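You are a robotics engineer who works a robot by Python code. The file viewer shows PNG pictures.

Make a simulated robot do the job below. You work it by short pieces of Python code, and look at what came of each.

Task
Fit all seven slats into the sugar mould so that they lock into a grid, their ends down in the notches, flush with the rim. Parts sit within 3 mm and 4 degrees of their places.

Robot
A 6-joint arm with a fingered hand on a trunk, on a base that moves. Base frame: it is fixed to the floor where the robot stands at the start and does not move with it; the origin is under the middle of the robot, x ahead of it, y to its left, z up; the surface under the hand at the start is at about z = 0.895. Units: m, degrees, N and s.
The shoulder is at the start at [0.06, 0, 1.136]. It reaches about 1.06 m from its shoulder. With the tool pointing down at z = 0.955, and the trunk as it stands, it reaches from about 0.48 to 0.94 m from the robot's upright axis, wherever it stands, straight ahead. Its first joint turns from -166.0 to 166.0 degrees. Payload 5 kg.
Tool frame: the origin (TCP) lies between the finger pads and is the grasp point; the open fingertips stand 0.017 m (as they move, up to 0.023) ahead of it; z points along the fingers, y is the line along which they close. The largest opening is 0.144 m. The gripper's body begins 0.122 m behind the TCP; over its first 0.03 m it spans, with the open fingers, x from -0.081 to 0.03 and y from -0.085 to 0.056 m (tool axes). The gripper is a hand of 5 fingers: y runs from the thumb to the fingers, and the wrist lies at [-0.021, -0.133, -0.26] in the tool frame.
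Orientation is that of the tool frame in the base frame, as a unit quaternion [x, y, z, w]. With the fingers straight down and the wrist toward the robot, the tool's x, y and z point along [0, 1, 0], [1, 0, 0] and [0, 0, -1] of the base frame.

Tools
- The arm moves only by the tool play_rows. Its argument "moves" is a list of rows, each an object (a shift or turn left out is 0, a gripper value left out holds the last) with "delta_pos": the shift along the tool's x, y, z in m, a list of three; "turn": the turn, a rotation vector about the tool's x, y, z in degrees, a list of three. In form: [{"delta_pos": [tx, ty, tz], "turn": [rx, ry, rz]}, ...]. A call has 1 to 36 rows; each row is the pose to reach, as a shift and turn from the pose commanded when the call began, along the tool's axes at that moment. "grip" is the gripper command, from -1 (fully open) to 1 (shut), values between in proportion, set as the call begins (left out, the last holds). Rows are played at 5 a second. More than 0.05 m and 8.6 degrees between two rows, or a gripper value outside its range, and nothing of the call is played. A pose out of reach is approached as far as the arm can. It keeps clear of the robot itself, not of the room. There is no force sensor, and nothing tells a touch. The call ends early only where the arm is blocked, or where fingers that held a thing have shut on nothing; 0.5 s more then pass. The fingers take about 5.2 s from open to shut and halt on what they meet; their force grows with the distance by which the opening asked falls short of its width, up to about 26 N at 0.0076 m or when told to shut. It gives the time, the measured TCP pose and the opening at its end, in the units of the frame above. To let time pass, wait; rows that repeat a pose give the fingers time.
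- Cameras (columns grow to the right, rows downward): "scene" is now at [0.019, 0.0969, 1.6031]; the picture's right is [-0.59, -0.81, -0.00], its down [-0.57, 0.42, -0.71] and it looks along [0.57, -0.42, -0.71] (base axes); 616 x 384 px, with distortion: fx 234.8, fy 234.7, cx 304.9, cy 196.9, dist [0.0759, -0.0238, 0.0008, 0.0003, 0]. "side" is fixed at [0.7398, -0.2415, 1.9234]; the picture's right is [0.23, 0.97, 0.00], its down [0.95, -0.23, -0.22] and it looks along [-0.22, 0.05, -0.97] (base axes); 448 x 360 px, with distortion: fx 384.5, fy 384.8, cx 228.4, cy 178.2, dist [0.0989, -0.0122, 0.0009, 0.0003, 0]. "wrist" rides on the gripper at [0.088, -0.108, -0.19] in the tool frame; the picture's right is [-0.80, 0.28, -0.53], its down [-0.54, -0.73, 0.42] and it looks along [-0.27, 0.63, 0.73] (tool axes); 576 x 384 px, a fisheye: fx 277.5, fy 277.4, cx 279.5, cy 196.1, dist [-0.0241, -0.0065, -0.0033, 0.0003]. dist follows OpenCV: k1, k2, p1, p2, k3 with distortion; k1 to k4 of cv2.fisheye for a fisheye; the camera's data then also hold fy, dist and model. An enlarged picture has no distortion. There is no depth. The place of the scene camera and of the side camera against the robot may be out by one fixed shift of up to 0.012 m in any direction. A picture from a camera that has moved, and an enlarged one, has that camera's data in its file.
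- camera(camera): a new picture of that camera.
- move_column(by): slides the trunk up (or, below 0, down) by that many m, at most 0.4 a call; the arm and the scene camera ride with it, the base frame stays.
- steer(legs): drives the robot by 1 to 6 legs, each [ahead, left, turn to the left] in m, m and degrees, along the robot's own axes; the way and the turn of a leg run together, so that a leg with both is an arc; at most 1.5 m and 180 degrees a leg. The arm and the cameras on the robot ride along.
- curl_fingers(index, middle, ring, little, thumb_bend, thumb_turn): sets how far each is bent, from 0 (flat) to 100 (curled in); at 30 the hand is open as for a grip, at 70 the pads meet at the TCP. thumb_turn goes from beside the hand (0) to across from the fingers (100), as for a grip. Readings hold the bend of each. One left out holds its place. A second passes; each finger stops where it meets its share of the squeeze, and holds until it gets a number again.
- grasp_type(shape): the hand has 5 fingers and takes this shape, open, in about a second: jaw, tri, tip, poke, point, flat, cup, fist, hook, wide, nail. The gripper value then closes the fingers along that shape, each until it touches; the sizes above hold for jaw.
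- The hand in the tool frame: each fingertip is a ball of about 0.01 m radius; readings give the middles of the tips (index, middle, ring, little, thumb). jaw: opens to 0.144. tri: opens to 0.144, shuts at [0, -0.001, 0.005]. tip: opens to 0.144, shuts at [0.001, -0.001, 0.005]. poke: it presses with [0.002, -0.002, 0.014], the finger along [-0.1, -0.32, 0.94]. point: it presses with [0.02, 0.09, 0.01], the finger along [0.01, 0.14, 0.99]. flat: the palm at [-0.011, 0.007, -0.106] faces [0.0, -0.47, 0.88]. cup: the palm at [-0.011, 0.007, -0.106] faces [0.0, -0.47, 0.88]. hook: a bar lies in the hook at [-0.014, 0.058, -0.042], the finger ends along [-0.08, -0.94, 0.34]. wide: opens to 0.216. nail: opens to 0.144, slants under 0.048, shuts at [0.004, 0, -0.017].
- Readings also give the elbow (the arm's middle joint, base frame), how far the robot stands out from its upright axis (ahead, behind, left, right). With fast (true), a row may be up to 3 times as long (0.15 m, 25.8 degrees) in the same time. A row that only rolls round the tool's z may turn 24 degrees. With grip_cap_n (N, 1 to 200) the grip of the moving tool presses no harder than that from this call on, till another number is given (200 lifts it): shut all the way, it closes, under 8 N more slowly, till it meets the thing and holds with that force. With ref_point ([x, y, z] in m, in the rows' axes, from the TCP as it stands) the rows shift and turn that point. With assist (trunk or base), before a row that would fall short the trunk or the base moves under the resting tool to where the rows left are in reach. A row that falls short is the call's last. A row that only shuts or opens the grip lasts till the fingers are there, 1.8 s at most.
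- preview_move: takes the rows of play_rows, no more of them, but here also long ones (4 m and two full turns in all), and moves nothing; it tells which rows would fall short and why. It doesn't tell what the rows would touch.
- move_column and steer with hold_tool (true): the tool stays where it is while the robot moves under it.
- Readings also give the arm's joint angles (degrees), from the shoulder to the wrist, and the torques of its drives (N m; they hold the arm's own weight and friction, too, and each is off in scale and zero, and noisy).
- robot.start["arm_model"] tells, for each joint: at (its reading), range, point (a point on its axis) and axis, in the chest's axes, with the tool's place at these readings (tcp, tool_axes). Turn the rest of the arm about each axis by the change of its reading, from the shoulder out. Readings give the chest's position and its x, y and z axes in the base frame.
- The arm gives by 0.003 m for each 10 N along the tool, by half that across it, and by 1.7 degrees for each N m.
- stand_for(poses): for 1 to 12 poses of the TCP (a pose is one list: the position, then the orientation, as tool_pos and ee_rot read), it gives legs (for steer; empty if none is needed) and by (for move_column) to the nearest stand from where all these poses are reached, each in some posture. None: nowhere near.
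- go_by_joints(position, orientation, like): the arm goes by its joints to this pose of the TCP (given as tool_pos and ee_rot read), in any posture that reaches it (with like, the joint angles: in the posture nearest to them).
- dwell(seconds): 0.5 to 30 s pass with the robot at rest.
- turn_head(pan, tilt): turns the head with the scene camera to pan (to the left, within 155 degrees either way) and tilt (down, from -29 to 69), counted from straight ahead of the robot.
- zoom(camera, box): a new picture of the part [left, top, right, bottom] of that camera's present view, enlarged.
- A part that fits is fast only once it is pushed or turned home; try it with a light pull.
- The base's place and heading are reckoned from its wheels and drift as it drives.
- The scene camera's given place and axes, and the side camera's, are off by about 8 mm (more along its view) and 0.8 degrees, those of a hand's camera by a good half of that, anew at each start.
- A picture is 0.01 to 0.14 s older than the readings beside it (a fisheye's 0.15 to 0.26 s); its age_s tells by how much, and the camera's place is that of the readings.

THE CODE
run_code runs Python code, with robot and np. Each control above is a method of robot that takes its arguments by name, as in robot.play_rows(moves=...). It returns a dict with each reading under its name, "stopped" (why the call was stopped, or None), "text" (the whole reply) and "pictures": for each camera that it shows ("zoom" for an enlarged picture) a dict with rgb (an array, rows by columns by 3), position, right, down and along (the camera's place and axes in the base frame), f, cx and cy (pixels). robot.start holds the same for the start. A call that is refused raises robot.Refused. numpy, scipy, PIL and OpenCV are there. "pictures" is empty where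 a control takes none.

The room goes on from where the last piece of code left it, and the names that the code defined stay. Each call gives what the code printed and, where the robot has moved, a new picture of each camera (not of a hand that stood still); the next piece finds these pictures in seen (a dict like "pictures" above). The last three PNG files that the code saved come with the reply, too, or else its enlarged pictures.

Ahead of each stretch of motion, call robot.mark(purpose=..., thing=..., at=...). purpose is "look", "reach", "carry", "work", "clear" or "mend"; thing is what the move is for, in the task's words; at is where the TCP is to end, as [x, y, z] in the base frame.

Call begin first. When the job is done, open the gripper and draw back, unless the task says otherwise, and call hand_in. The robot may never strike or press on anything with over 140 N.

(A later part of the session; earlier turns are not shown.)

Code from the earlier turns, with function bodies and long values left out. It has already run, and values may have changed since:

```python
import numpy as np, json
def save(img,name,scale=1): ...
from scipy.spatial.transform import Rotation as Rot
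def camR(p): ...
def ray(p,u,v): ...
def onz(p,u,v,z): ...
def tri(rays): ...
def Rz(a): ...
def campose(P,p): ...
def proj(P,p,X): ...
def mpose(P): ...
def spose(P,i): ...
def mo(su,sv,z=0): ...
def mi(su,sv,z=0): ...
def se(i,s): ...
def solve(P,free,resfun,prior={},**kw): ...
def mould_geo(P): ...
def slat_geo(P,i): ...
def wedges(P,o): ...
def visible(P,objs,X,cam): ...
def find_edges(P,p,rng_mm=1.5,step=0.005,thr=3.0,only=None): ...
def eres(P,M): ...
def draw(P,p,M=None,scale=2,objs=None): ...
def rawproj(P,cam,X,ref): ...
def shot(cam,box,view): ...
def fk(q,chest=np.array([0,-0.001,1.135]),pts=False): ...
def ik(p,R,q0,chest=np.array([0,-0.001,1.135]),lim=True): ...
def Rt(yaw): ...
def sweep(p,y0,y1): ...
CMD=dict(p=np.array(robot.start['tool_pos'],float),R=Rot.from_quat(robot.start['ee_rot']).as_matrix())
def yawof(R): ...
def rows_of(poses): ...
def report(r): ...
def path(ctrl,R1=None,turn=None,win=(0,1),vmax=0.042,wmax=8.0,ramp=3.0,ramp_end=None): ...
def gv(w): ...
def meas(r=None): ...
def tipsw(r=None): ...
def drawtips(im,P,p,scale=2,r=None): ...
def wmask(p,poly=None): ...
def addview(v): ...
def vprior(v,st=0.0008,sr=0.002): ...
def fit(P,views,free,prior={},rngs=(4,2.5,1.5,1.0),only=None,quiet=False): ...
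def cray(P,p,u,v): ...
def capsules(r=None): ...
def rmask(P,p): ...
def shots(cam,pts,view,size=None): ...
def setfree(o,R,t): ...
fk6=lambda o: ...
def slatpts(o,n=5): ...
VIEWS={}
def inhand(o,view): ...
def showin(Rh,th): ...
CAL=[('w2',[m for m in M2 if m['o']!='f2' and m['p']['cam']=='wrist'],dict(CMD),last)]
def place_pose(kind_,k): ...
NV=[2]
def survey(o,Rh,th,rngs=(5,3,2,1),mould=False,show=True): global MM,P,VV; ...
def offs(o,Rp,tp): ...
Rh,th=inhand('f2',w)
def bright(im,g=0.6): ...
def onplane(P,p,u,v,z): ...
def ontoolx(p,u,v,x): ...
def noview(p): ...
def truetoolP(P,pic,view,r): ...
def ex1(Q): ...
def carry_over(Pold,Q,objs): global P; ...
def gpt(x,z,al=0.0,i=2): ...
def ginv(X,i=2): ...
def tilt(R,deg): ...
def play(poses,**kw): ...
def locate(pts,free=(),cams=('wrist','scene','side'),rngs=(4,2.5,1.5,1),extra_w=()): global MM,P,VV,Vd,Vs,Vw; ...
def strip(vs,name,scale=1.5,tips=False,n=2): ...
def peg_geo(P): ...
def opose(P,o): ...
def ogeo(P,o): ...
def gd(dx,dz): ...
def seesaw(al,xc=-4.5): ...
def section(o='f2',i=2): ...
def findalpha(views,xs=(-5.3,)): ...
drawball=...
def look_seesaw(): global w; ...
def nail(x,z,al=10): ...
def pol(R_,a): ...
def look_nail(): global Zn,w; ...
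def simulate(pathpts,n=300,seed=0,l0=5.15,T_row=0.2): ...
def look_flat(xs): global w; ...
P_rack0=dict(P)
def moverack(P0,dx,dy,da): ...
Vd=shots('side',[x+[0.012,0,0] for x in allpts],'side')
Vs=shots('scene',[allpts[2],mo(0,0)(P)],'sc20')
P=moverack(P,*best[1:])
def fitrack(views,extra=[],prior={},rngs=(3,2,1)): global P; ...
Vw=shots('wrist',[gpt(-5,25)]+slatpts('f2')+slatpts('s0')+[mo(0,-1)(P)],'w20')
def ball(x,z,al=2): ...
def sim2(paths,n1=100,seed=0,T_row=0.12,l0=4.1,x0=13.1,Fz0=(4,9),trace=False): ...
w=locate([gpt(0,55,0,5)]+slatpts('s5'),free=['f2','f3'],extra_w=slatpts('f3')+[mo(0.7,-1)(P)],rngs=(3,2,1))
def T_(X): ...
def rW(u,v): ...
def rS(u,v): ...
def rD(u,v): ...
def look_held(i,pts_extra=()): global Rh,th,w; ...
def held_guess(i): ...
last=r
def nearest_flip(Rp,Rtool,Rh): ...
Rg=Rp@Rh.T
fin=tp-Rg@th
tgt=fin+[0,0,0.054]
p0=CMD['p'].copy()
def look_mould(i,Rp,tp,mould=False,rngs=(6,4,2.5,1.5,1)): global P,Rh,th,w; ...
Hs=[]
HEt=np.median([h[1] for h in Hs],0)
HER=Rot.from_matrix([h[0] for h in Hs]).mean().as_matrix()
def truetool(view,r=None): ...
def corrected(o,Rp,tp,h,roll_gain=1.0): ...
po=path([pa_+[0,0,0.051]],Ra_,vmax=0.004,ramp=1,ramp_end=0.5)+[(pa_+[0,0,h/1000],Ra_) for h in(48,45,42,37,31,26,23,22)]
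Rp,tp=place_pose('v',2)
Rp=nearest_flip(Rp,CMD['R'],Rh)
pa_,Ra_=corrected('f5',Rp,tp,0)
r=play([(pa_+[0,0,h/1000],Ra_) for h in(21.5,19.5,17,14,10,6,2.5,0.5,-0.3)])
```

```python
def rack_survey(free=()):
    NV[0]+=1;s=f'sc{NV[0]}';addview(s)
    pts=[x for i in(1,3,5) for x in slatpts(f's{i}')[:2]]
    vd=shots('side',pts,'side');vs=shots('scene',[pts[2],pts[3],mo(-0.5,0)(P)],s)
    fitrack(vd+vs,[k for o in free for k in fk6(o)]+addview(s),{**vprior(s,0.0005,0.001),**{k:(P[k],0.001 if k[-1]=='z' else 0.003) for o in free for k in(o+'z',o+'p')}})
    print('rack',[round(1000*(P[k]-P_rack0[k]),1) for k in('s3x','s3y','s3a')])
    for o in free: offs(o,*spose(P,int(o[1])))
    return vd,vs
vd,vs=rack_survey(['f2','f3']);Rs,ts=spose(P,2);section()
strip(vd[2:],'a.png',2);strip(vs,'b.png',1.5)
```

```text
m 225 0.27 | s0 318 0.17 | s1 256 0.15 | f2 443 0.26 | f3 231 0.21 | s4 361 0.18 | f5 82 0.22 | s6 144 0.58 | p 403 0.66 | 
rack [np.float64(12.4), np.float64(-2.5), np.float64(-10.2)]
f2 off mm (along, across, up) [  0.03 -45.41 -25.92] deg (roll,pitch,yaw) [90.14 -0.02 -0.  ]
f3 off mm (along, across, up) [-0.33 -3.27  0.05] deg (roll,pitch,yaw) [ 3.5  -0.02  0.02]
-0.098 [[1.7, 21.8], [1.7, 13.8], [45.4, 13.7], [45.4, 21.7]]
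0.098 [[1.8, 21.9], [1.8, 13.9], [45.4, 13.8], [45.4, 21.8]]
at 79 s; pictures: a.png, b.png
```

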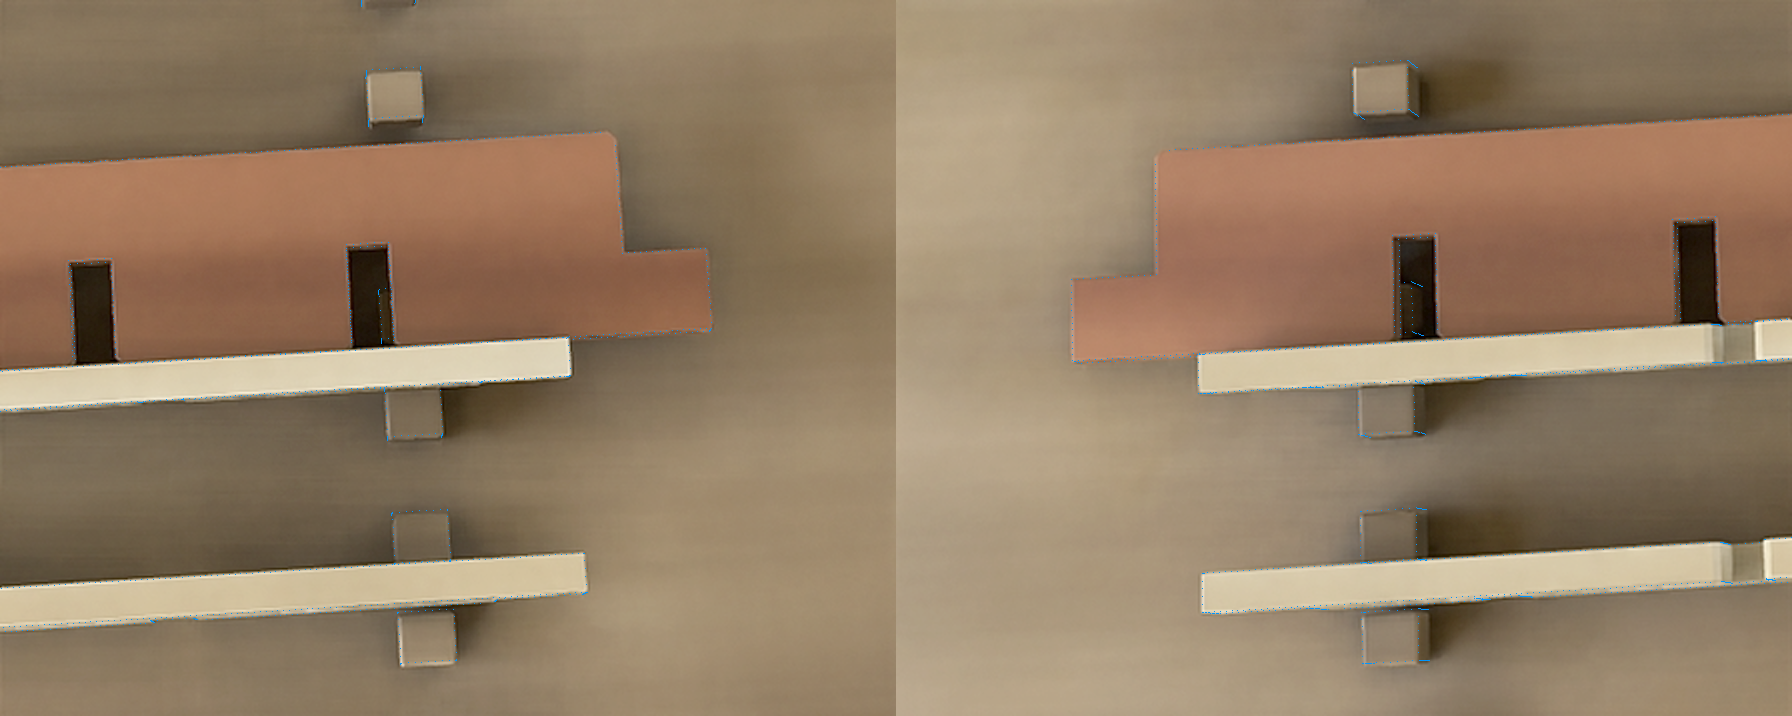

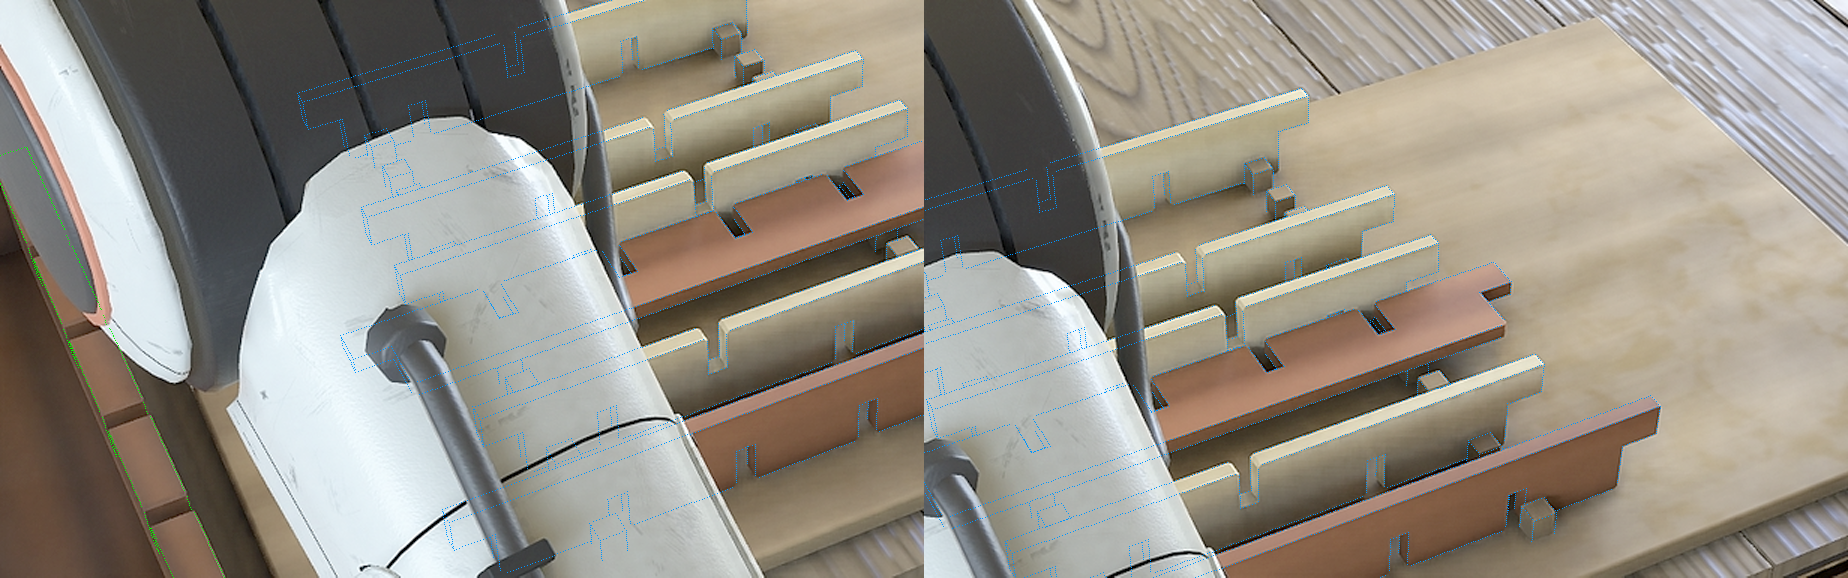

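```python
for c in('scene','side','wrist'):
    p=robot.camera(camera=c)['pictures'][c];save(bright(p['rgb'],0.8),c+'.png',2)
print({k:round(v,4) for k,v in P.items() if not (k[0] in 'w' or k.startswith('sc'))})
report(last)
```

```text
{'mx': np.float64(0.7204), 'my': np.float64(0.0767), 'myaw': np.float64(-0.1507), 'mz': np.float64(0.9585), 'L': 0.328, 'W': 0.2638, 'tw': np.float64(0.0178), 'nw': np.float64(0.0091), 'nd': np.float64(0.0176), 'mh': np.float64(0.0625), 'md': np.float64(0.0428), 'v0': -0.074, 'v1': -0.02, 'v2': 0.044, 'u0': -0.09, 'u1': -0.03, 'u2': 0.03, 'u3': 0.09, 't': np.float64(0.008), 'H': np.float64(0.0437), 'th': np.float64(0.0172), 'Ll': np.float64(0.326), 'Ls': np.float64(0.2623), 'tl': np.float64(0.018), 'sw': np.float64(0.0092), 'sdu': np.float64(0.0226), 'sdd': np.float64(0.0224), 'rz': np.float64(0.9504), 's0x': np.float64(0.5196), 's0y': np.float64(-0.2817), 's0a': np.float64(1.3906), 's1x': np.float64(0.5668), 's1y': np.float64(-0.2903), 's1a': np.float64(4.5324), 's2x': np.float64(0.614), 's2y': np.float64(-0.2989), 's2a': np.float64(1.3908), 's3x': np.float64(0.6613), 's3y': np.float64(-0.3074), 's3a': np.float64(1.3904), 's4x': np.float64(0.7085), 's4y': np.float64(-0.316), 's4a': np.float64(1.3906), 's5x': np.float64(0.7557), 's5y': np.float64(-0.3246), 's5a': np.float64(1.3904), 's6x': np.float64(0.803), 's6y': np.float64(-0.3333), 's6a': np.float64(4.5319), 'side0': np.float64(0.002), 'side1': np.float64(0.0079), 'side2': np.float64(-0.0027), 'side3': np.float64(0.0087), 'side4': np.float64(-0.0085), 'side5': np.float64(-0.0006), 'f2x': np.float64(0.6587), 'f2y': np.float64(-0.307), 'f2z': np.float64(0.9245), 'f2a': np.float64(1.3907), 'f2r': np.float64(1.5732), 'f2p': np.float64(-0.0003), 'f2gx': np.float64(0.5998), 'f2gy': np.float64(-0.2965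), 'f2gz': np.float64(0.9513), 'f2ga': np.float64(1.4008), 'f2gr': np.float64(-0.0236), 'f2gp': np.float64(0.0052), 'f3x': np.float64(0.6644), 'f3y': np.float64(-0.3084), 'f3z': np.float64(0.9504), 'f3a': np.float64(1.3907), 'f3r': np.float64(0.0612), 'f3p': np.float64(-0.0003), 'f3gx': np.float64(0.651), 'f3gy': np.float64(-0.306), 'f3gz': np.float64(0.9516), 'f3ga': np.float64(1.4016), 'f3gr': np.float64(0.091), 'f3gp': np.float64(-0.0005), 'f1gx': np.float64(0.5512), 'f1gy': np.float64(-0.2891), 'f1gz': np.float64(0.9515), 'f1ga': np.float64(-1.7401), 'f1gr': np.float64(0.0001), 'f1gp': np.float64(0.0001), 'pp': np.float64(0.048), 'pa': np.float64(0.098), 'pw': np.float64(0.0119), 'pi': np.float64(0.0052), 'po': np.float64(0.0159), 'ph': np.float64(0.0134), 'rdx': np.float64(-0.0001), 'rdy': np.float64(-0.0), 'rda': np.float64(-0.0), 'f5x': np.float64(0.7273), 'f5y': np.float64(0.1204), 'f5z': np.float64(0.9589), 'f5a': np.float64(2.9895), 'f5r': np.float64(-0.0041), 'f5p': np.float64(-0.0001)}
t 79.2 stopped None pos [0.7285, 0.1236, 0.948] err mm [-0.4  1.1  1.7] rot err [-0.12  0.19 -0.15] w 0.0031
 tips [[0.0117, 0.0105, 0.0058], [-0.0128, 0.011, 0.0055], [-0.0347, -0.0063, -0.0931], [-0.0523, -0.0082, -0.1006], [0.0, -0.0143, 0.0036]] bend [69.0, 70.0, 100.0, 100.0, 68.0, 100.0]
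 q [2.3, 46.2, 0.0, 70.6, 22.8, 77.3, -124.0] tau [-0.54, -32.71, -0.64, -15.31, 1.85, 1.24, -0.28]
at 79 s; pictures: scene.png, side.png, wrist.png
```

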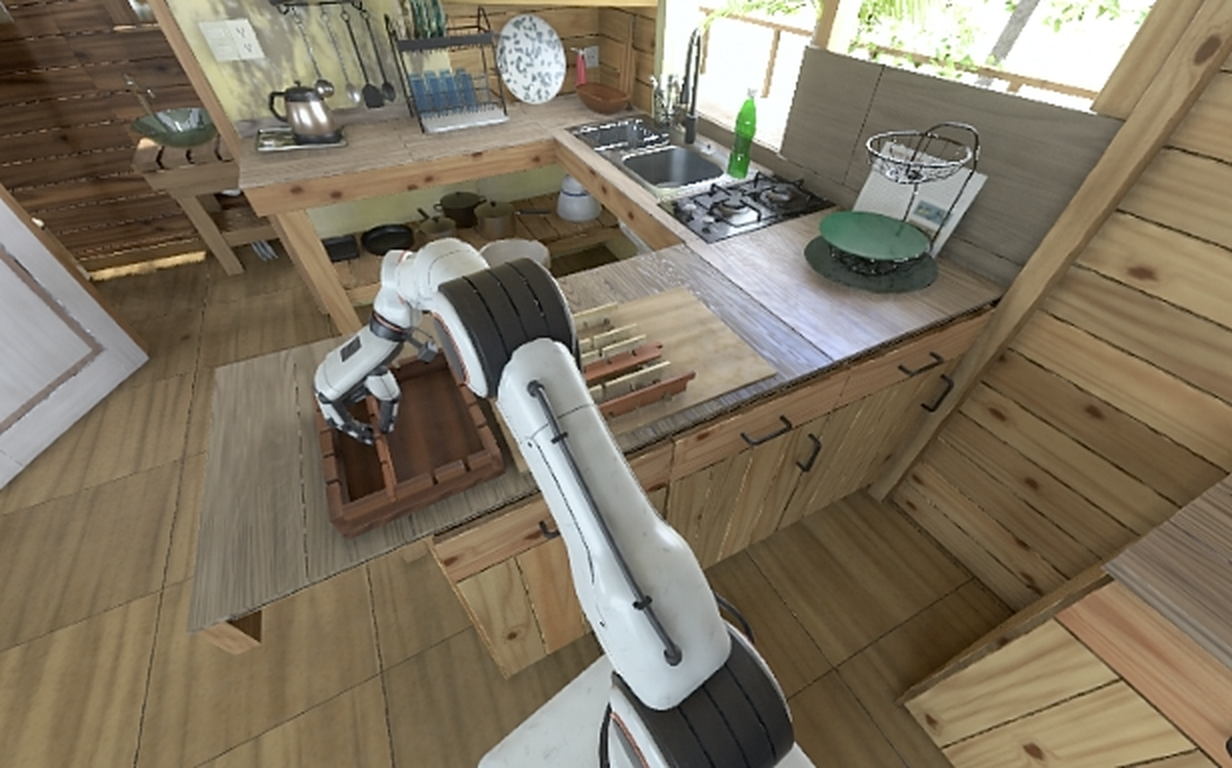

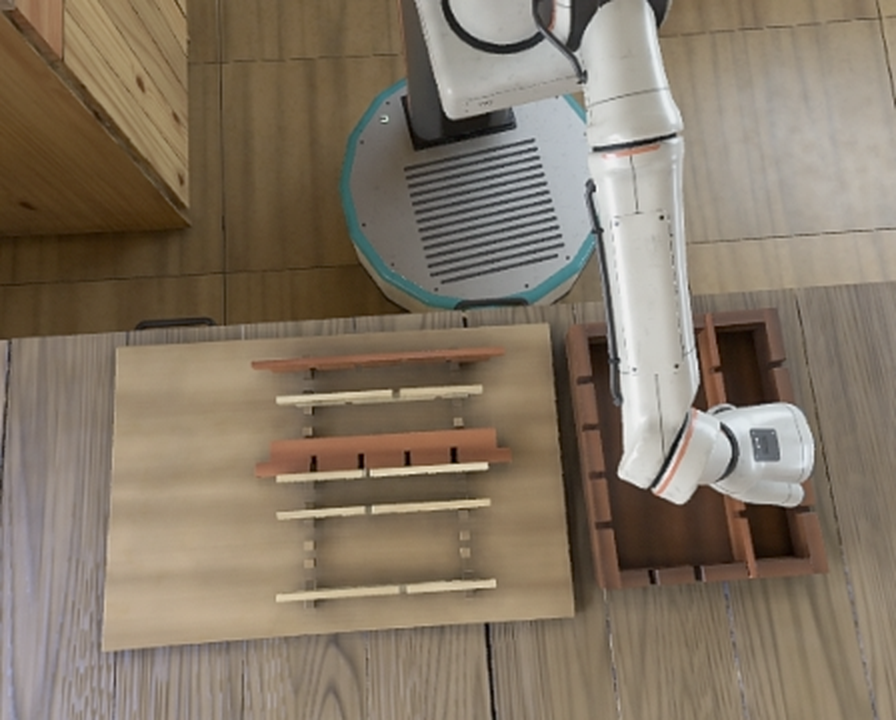

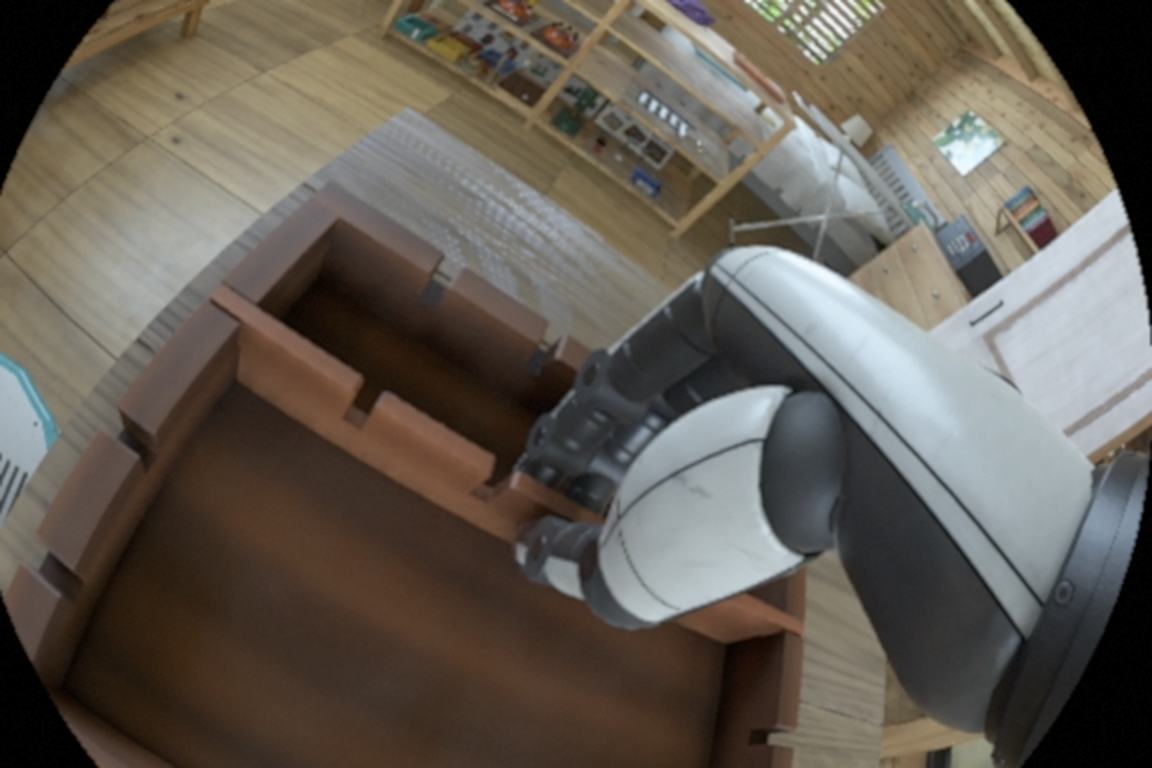

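```python
p0=CMD['p'].copy()
robot.mark(purpose='clear',thing='long slat in the mould',at=(p0+[0,0,0.05]).tolist())
r=play([(CMD['p'],CMD['R'])],grip=gv(0.016));print(r['grip_width'],r['stopped'])
Rs3,ts3=spose(P,3)
Rg=tilt(Rt(np.degrees(P['s3a'])-90),-4)
hov=gpt(3.3-1.5,43.7+24,4,3)
print(hov)
robot.mark(purpose='mend',thing='short slat that blocks the fallen long slat',at=gpt(1.8,40.7,4,3).tolist())
ps=path([p0+[0,0,0.035],p0+[0,0,0.075],hov+[0,0,0.045],hov],Rg,win=(0.1,0.92),vmax=0.042,wmax=8,ramp=4,ramp_end=4)
print(len(ps));print(np.round([p for p,_ in ps[:7]],4))
r=play(ps);report(r)
```

```text
t 80.7 stopped None pos [0.7272, 0.1227, 0.9474] err mm [-1.7  0.2  1.1] rot err [-0.12  0.18 -0.03] w 0.0166
 tips [[0.0124, 0.0183, 0.0046], [-0.0127, 0.0183, 0.0043], [-0.0342, -0.0098, -0.0798], [-0.0518, -0.0108, -0.0891], [-0.0003, -0.0196, 0.0037]] bend [66.0, 66.0, 96.0, 97.0, 66.0, 100.0]
 q [2.3, 46.3, 0.0, 70.7, 22.8, 77.3, -124.0] tau [-0.22, -34.76, -0.07, -16.01, 1.99, 1.34, -0.26]
0.0166 None
[ 0.6638 -0.3038  0.9744]
20
[[0.7289 0.1225 0.9514]
 [0.7289 0.1225 0.9666]
 [0.7289 0.1225 0.9921]
 [0.7255 0.1004 1.012 ]
 [0.7205 0.0679 1.0162]
 [0.7163 0.0403 1.0181]
 [0.7121 0.0127 1.0192]]
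t 85.9 stopped None pos [0.6644, -0.3043, 0.9753] err mm [ 0.6 -0.5  0.9] rot err [-0.14 -0.06  0.1 ] w 0.0166
 tips [[0.0124, 0.0183, 0.0046], [-0.0127, 0.0183, 0.0043], [-0.0351, -0.0107, -0.0792], [-0.0508, -0.0125, -0.088], [-0.0003, -0.0196, 0.0037]] bend [66.0, 66.0, 95.0, 96.0, 66.0, 100.0]
 q [33.4, 25.2, 0.0, 101.3, 40.2, 24.0, -68.3] tau [-1.41, -28.47, -0.36, -17.63, 0.56, -0.76, -0.03]
t 85.9 stopped None pos [0.6644, -0.3043, 0.9753] err mm [ 0.6 -0.5  0.9] rot err [-0.14 -0.06  0.1 ] w 0.0166
 tips [[0.0124, 0.0183, 0.0046], [-0.0127, 0.0183, 0.0043], [-0.0351, -0.0107, -0.0792], [-0.0508, -0.0125, -0.088], [-0.0003, -0.0196, 0.0037]] bend [66.0, 66.0, 95.0, 96.0, 66.0, 100.0]
 q [33.4, 25.2, 0.0, 101.3, 40.2, 24.0, -68.3] tau [-1.41, -28.47, -0.36, -17.63, 0.56, -0.76, -0.03]
at 86 s; pictures: scene, wrist, side
```

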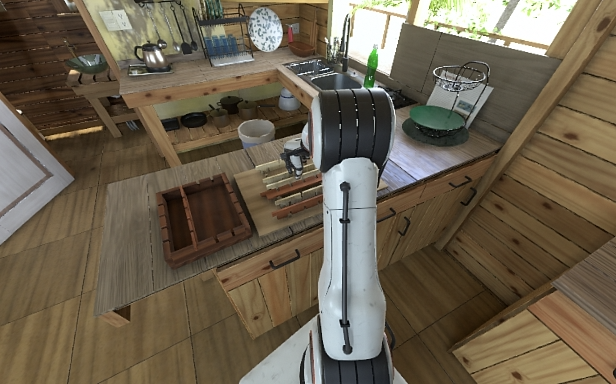

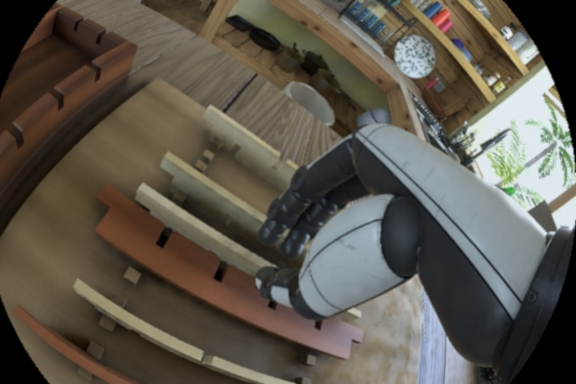

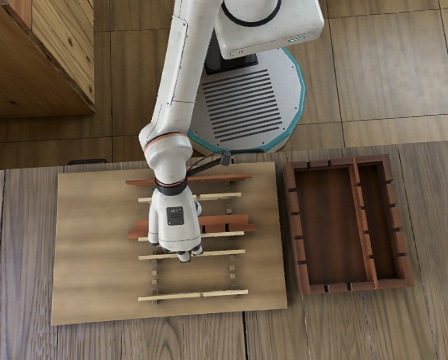

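```python
pts=slatpts('f3')[:2]+slatpts('s1')[:2]+slatpts('s6')[:1]+[gpt(10,14,98,2)]
w=locate(pts,free=['f3'],extra_w=slatpts('f3')[2:]+slatpts('s1')[2:])
p,R=truetool(w);T=np.array(last['fingertips'])[[0,1,4]]@R.T+p
print('tips in groove 3',np.round(ginv(T,3),1));section('f3',3);offs('f3',*spose(P,3))
FW=shot('wrist',[225,190,345,320],w)
save(np.hstack([drawball(FW,T,1.5)]),'a.png');strip(Vw,'b.png',1.5);strip(Vd,'c.png',2)
```

```text
fit n 2725 med px 0.25
w32 view [ 1.  -0.2 -0.7  0.8  0.3 -0.5 -0.1 -0.2 -0.9  0.1 -0.3  0.4]
true-cmd mm [-0.6 -0.7  1.4] deg [-0.15  0.02 -0.01]
tips in groove 3 [[ 19.9  65.8  15.6]
 [ 19.9  66.1  -9.5]
 [-17.9  64.    2.9]]
-0.098 [[-3.2, 0.3], [4.8, -0.2], [7.2, 43.4], [-0.8, 43.9]]
0.098 [[-3.1, 0.4], [4.9, 0.0], [7.2, 43.6], [-0.8, 44.1]]
f3 off mm (along, across, up) [-0.22 -3.19  0.08] deg (roll,pitch,yaw) [ 3.06 -0.05 -0.01]
at 86 s; pictures: a.png, b.png, c.png
```

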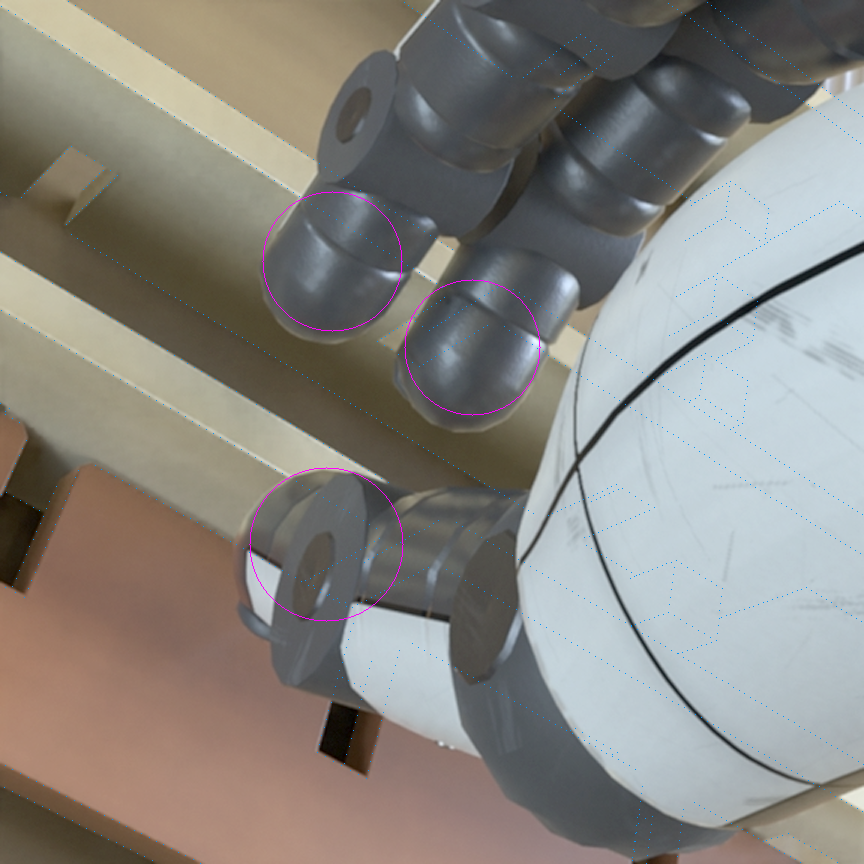

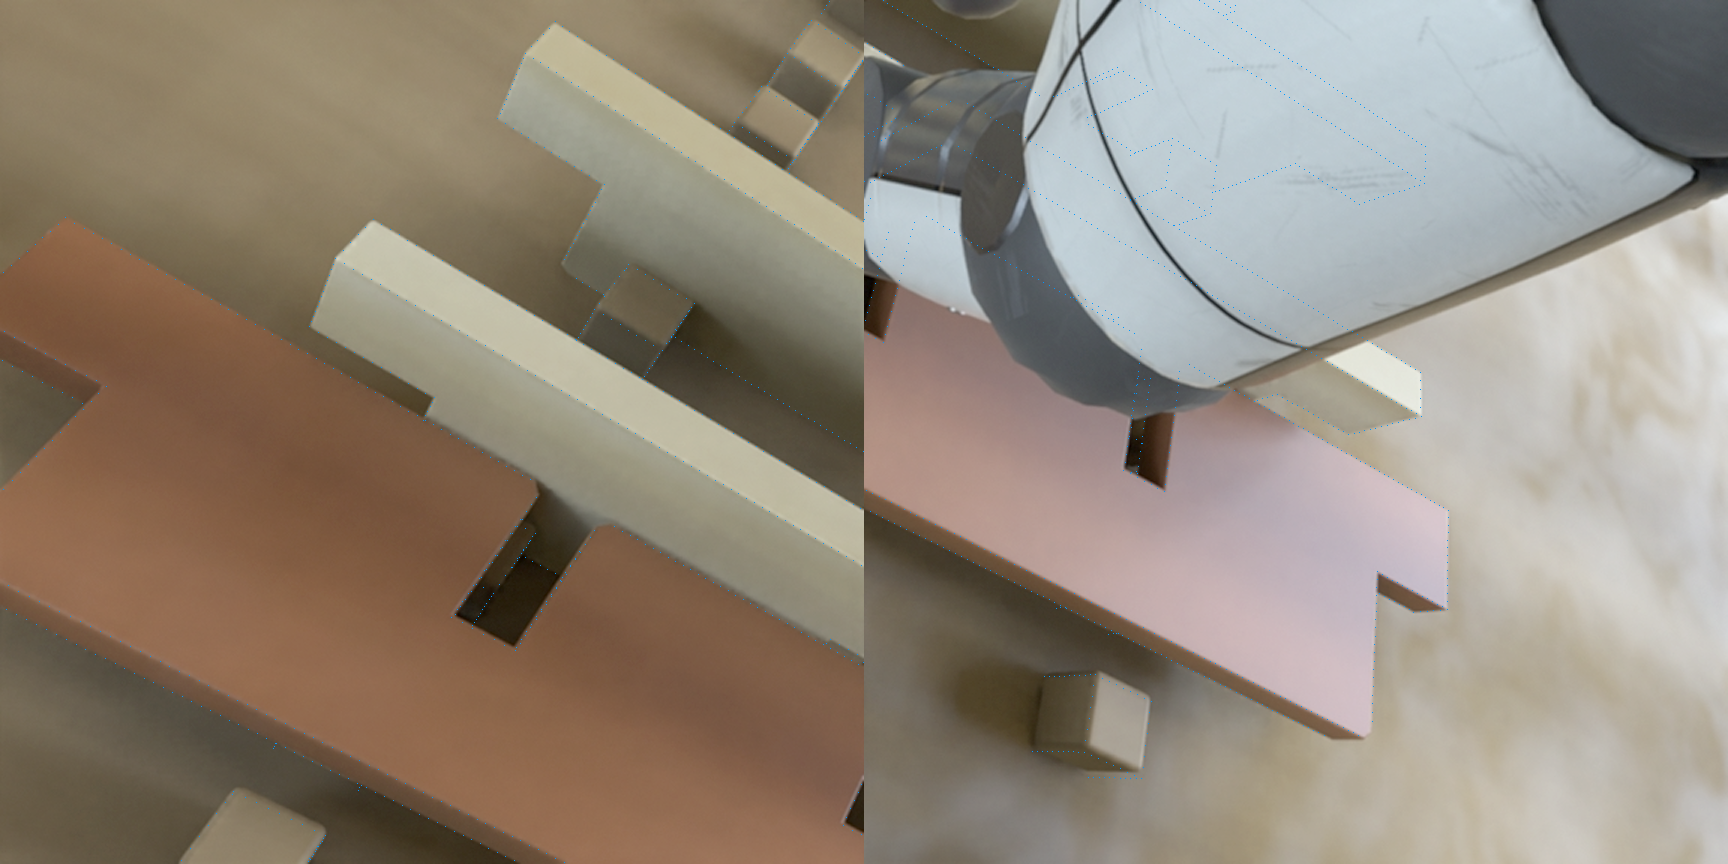

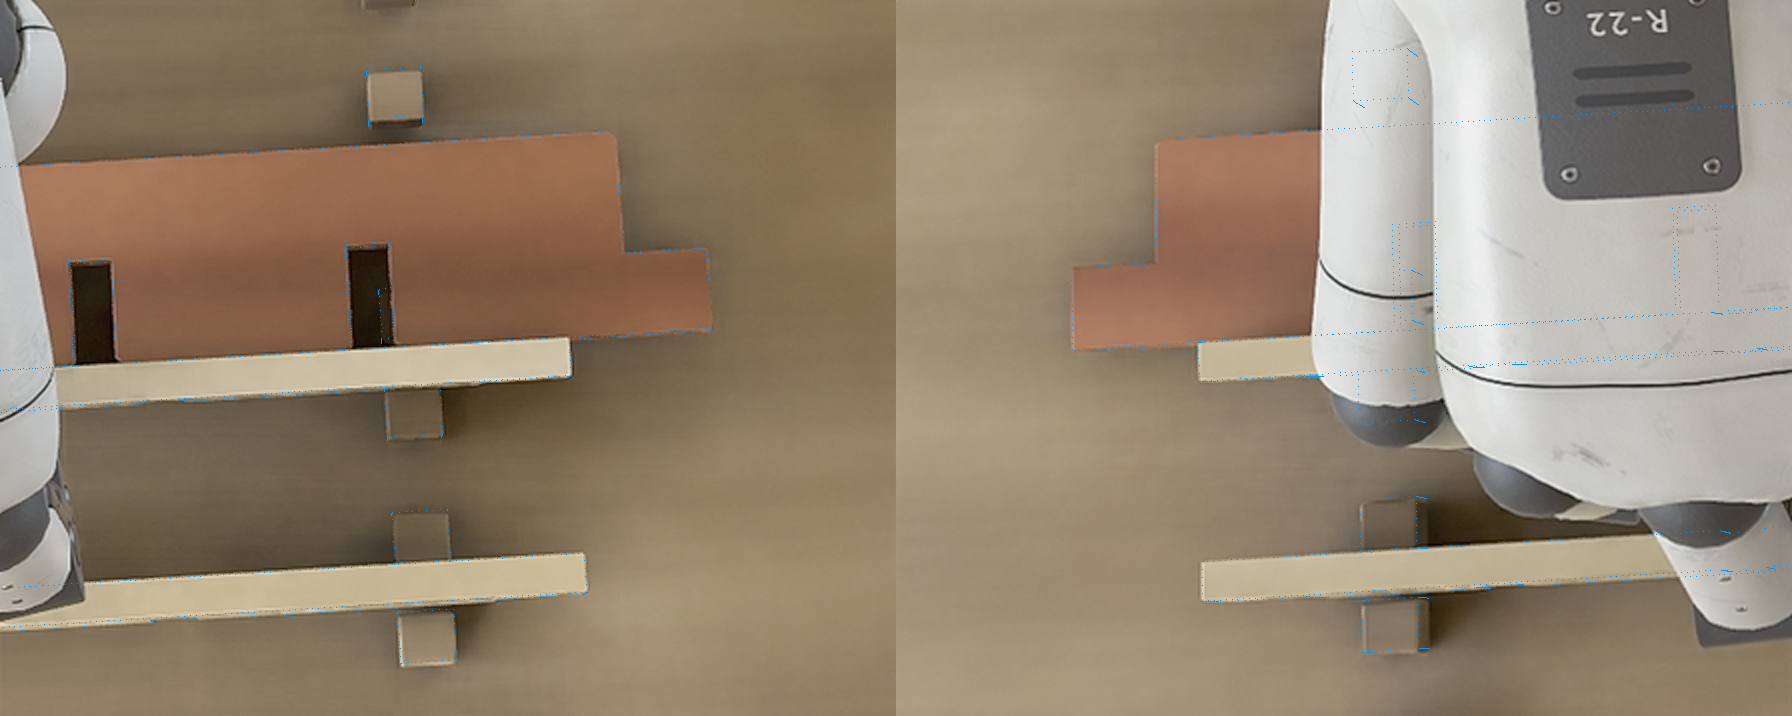

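```python
Rg=CMD['R'].copy()
ps=path([gpt(2.0,40.5,4.5,3)],Rg,vmax=0.009,ramp=2,ramp_end=3);print(len(ps))
r=play(ps)
a,b=gpt(2.0,40.5,4.5,3),gpt(3.8,40.5,4.5,3)
r=play([(a+(b-a)*min(1,(k+1)/3),Rg) for k in range(5)],grip=1,grip_cap_n=8)
```

```text
6
t 87.3 stopped None pos [0.6633, -0.303, 0.948] err mm [-0.7  0.4  0.8] rot err [-0.13 -0.06  0.01] w 0.0167
 tips [[0.0124, 0.0183, 0.0046], [-0.0127, 0.0183, 0.0043], [-0.0351, -0.0107, -0.0792], [-0.0508, -0.0125, -0.088], [-0.0003, -0.0196, 0.0037]] bend [66.0, 66.0, 95.0, 96.0, 66.0, 100.0]
 q [33.4, 27.4, 0.0, 102.4, 47.7, 21.6, -74.8] tau [0.2, -28.0, -0.63, -15.93, 0.64, -0.49, -0.42]
t 89.4 stopped None pos [0.6651, -0.3037, 0.9471] err mm [-0.7 -0.  -0.1] rot err [-0.14 -0.06  0.1 ] w 0.0053
 tips [[0.0122, 0.0129, 0.0053], [-0.0124, 0.0135, 0.0047], [-0.035, -0.0071, -0.0923], [-0.0517, -0.0078, -0.099], [-0.0002, -0.0127, 0.0037]] bend [69.0, 69.0, 100.0, 100.0, 69.0, 100.0]
 q [33.2, 27.7, 0.0, 102.0, 47.1, 21.6, -74.3] tau [-0.62, -29.29, -0.3, -16.62, 0.79, -0.51, -0.01]
at 89 s; pictures: scene, wrist, side
```

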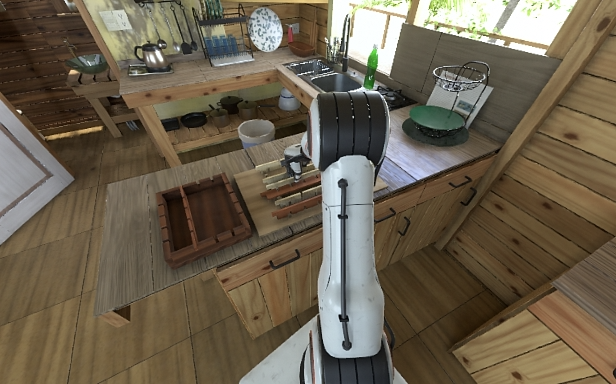

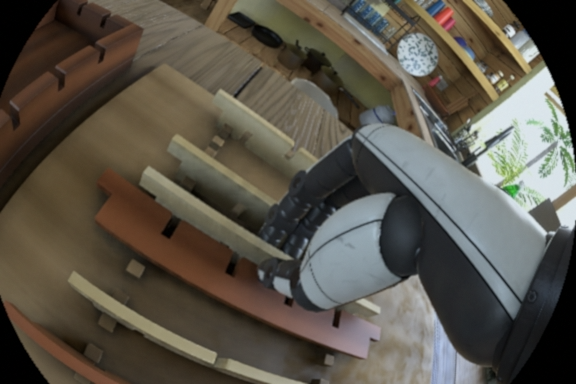

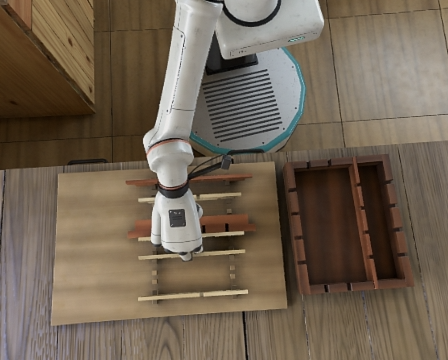

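```python
look_held(3,slatpts('s1')[:1]+slatpts('s6')[:1]+slatpts('s4')[:1])
p,R=truetool(w);T=np.array(last['fingertips'])[[0,1,4]]@R.T+p
print('tips in groove 3',np.round(ginv(T,3),1))
```

```text
fit n 2204 med px 0.27
w33 view [ 1.7 -0.9  1.   1.   1.3  2.8 -0.2 -0.2 -0.7  0.  -0.4  0.6]
true-cmd mm [-1.  -0.5  1.3] deg [-0.17  0.24  0.09]
in hand mm [-4.1  0.3 -2.3] deg [6.55 0.13 0.11]
f3 off mm (along, across, up) [-0.2  -3.07  0.48] deg (roll,pitch,yaw) [ 2.76  0.08 -0.02]
-0.098 [[-3.1, 0.9], [4.9, 0.5], [7.0, 44.1], [-0.9, 44.5]]
0.098 [[-3.0, 0.6], [5.0, 0.2], [7.1, 43.8], [-0.9, 44.2]]
tips in groove 3 [[16.1 37.3 16.1]
 [16.7 38.  -8.5]
 [-9.5 37.2  3.6]]
at 89 s; pictures: a.png, c.png
```

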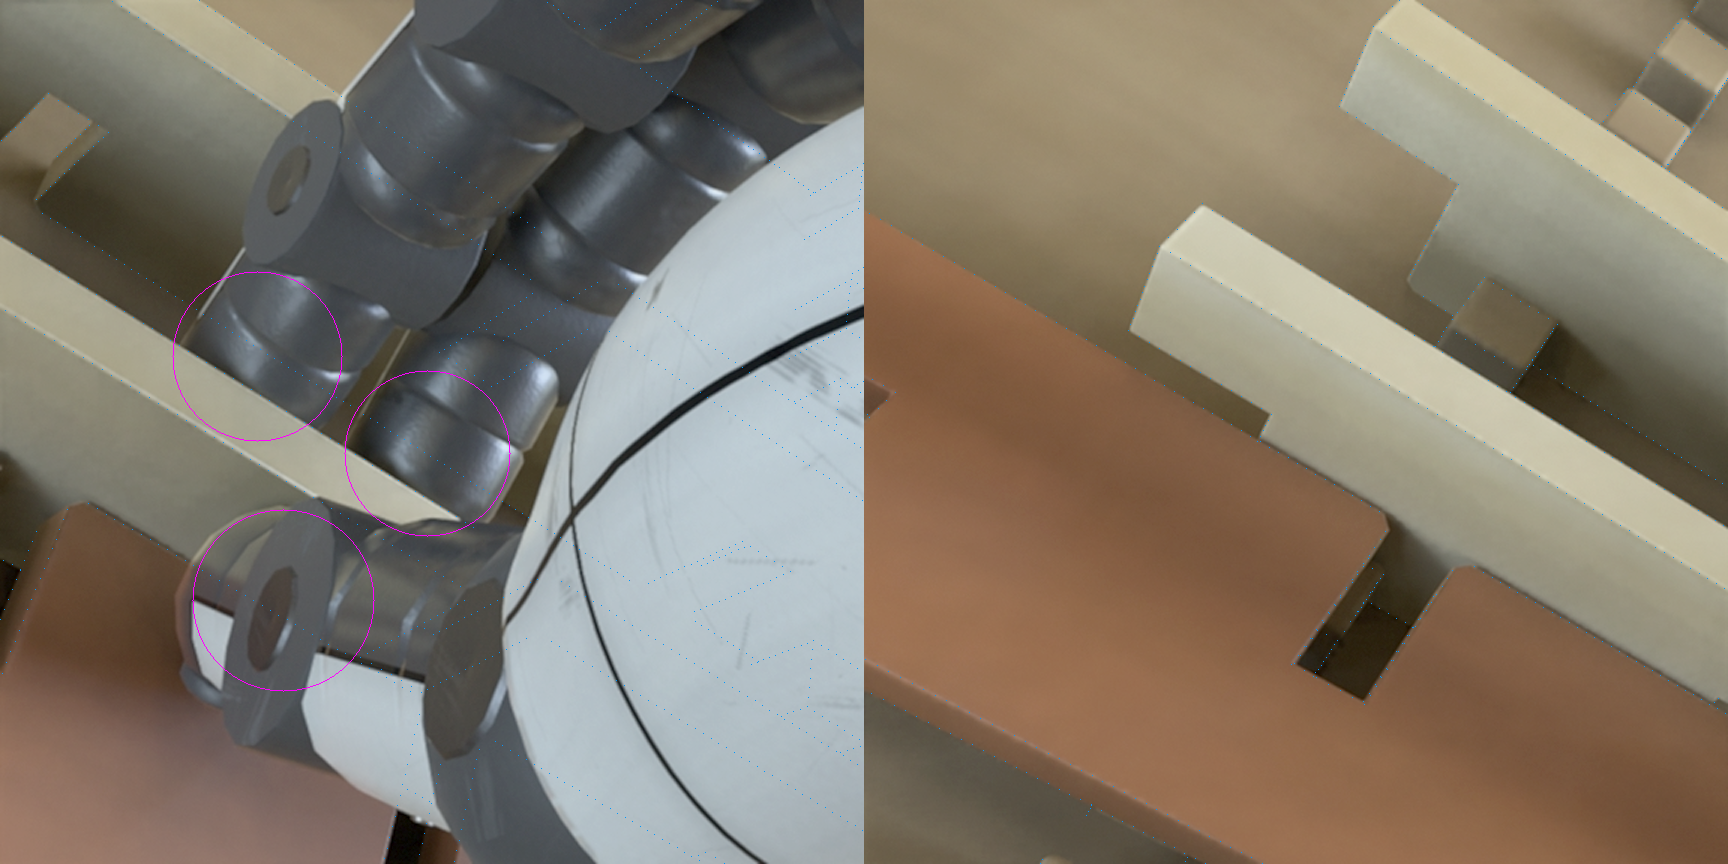

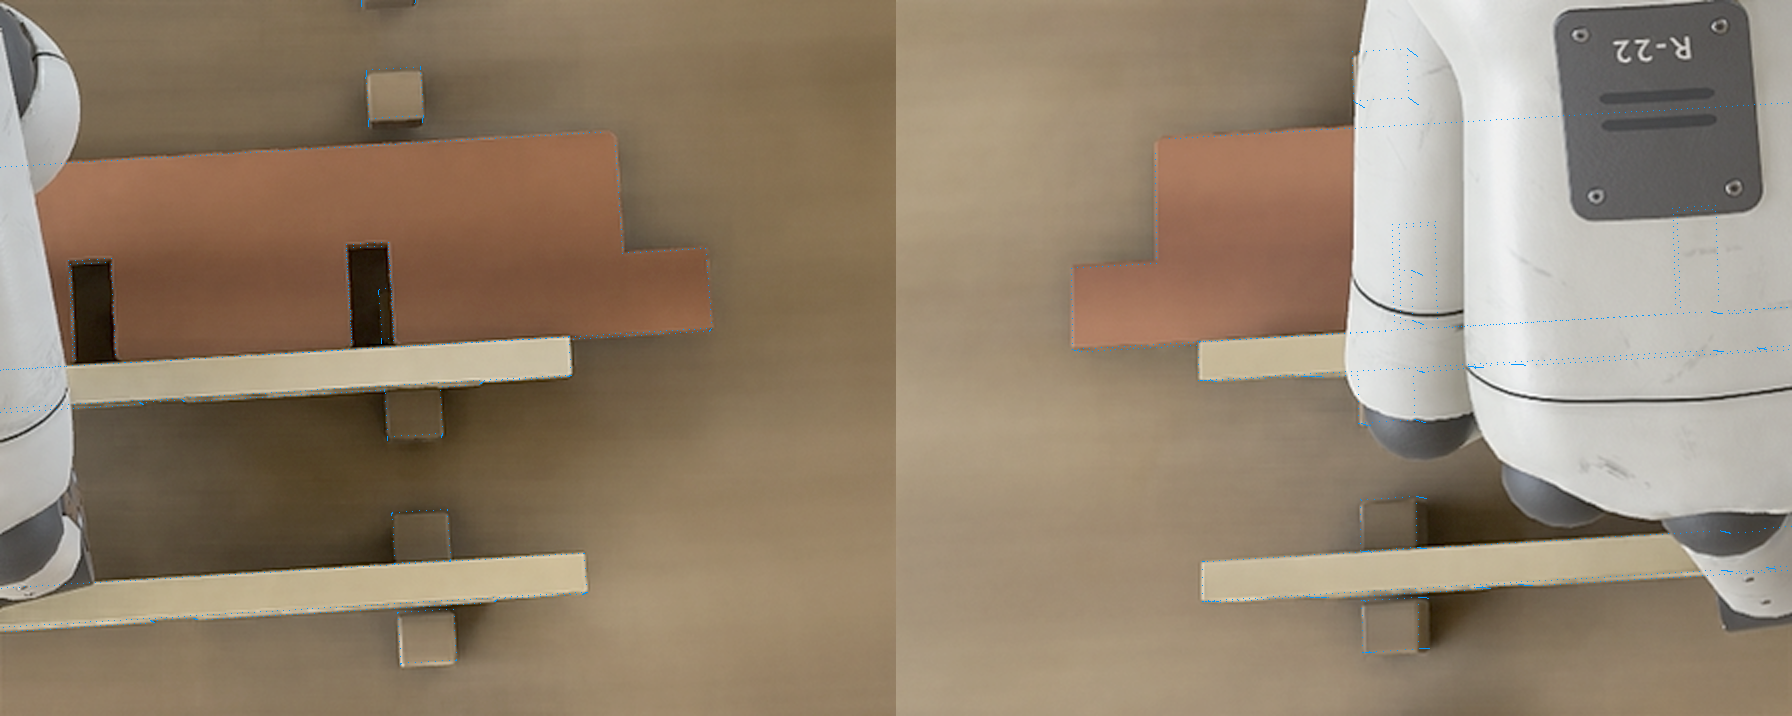

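```python
p0=CMD['p'].copy();Rs,ts=spose(P,3)
tgt=gpt(1.0,40.5+19,4.5,5)
robot.mark(purpose='mend',thing='short slat, to the free groove of the rack',at=gpt(1,40.5,4.5,5).tolist())
ps=[(p0+gd(0.04*h,h),CMD['R']) for h in(1.5,5,10,17,25)]
sv=dict(CMD);CMD['p']=ps[-1][0]
ps2=path([p0+gd(1,45),p0+gd(1,66),gpt(1,40.5+66,4.5,5),gpt(1,40.5+40,4.5,5),tgt],tilt(CMD['R'],-1.0),vmax=0.016,ramp=0.8,ramp_end=4)
CMD.update(sv);ps+=ps2
print(np.round([ginv(p,3)[:2] for p,_ in ps],1).tolist())
r=play(ps)
held_guess(3)
o='f3';w=locate(slatpts(o)+slatpts('s4')[:2],free=[o],extra_w=slatpts('s6')[:1]+slatpts('f2')[:2],rngs=(6,4,2.5,1.5,1))
Rh,th=inhand(o,w);showin(Rh,th);offs(o,*spose(P,5));section(o,5)
strip(Vw,'a.png',1.5);strip(Vd,'c.png',2)
```

```text
[[3.9, 42.0], [4.0, 45.5], [4.2, 50.5], [4.5, 57.5], [4.8, 65.5], [4.8, 74.9], [4.8, 90.4], [11.6, 102.5], [26.9, 105.5], [42.4, 106.4], [58.0, 106.4], [73.5, 105.4], [88.7, 102.2], [97.0, 90.7], [97.0, 77.0], [97.0, 67.3], [97.0, 61.4], [97.0, 59.5]]
t 93.5 stopped None pos [0.7576, -0.3201, 0.9652] err mm [ 0.1  0.3 -1. ] rot err [-0.03  0.12  0.18] w 0.0064
 tips [[0.0129, 0.0122, 0.0045], [-0.0127, 0.0117, 0.0047], [-0.0363, -0.0064, -0.093], [-0.0531, -0.007, -0.1002], [-0.0001, -0.0139, 0.0042]] bend [69.0, 69.0, 100.0, 100.0, 68.0, 100.0]
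 q [30.1, 38.3, 0.0, 82.1, 28.2, 26.8, -54.7] tau [-1.07, -33.34, -1.45, -18.81, 0.73, -1.2, -0.13]
fit n 2473 med px 0.34
w34 view [ 2.2  1.2 -2.3 -1.4 -0.5  0.7  0.1  0.1 -0.4 -0.2 -0.   0.1]
true-cmd mm [-0.9 -1.   1.7] deg [-0.18  0.1   0.13]
in hand mm [-3.8  0.2 -2. ] deg [ 4.68 -1.07  0.7 ]
f3 off mm (along, across, up) [-0.42 -0.31 19.63] deg (roll,pitch,yaw) [-0.26  1.24 -0.61]
-0.098 [[-4.5, 21.7], [3.5, 21.8], [3.3, 65.4], [-4.7, 65.4]]
0.098 [[-2.5, 17.5], [5.5, 17.5], [5.4, 61.2], [-2.6, 61.2]]
at 93 s; pictures: scene, wrist, side, a.png, c.png
```

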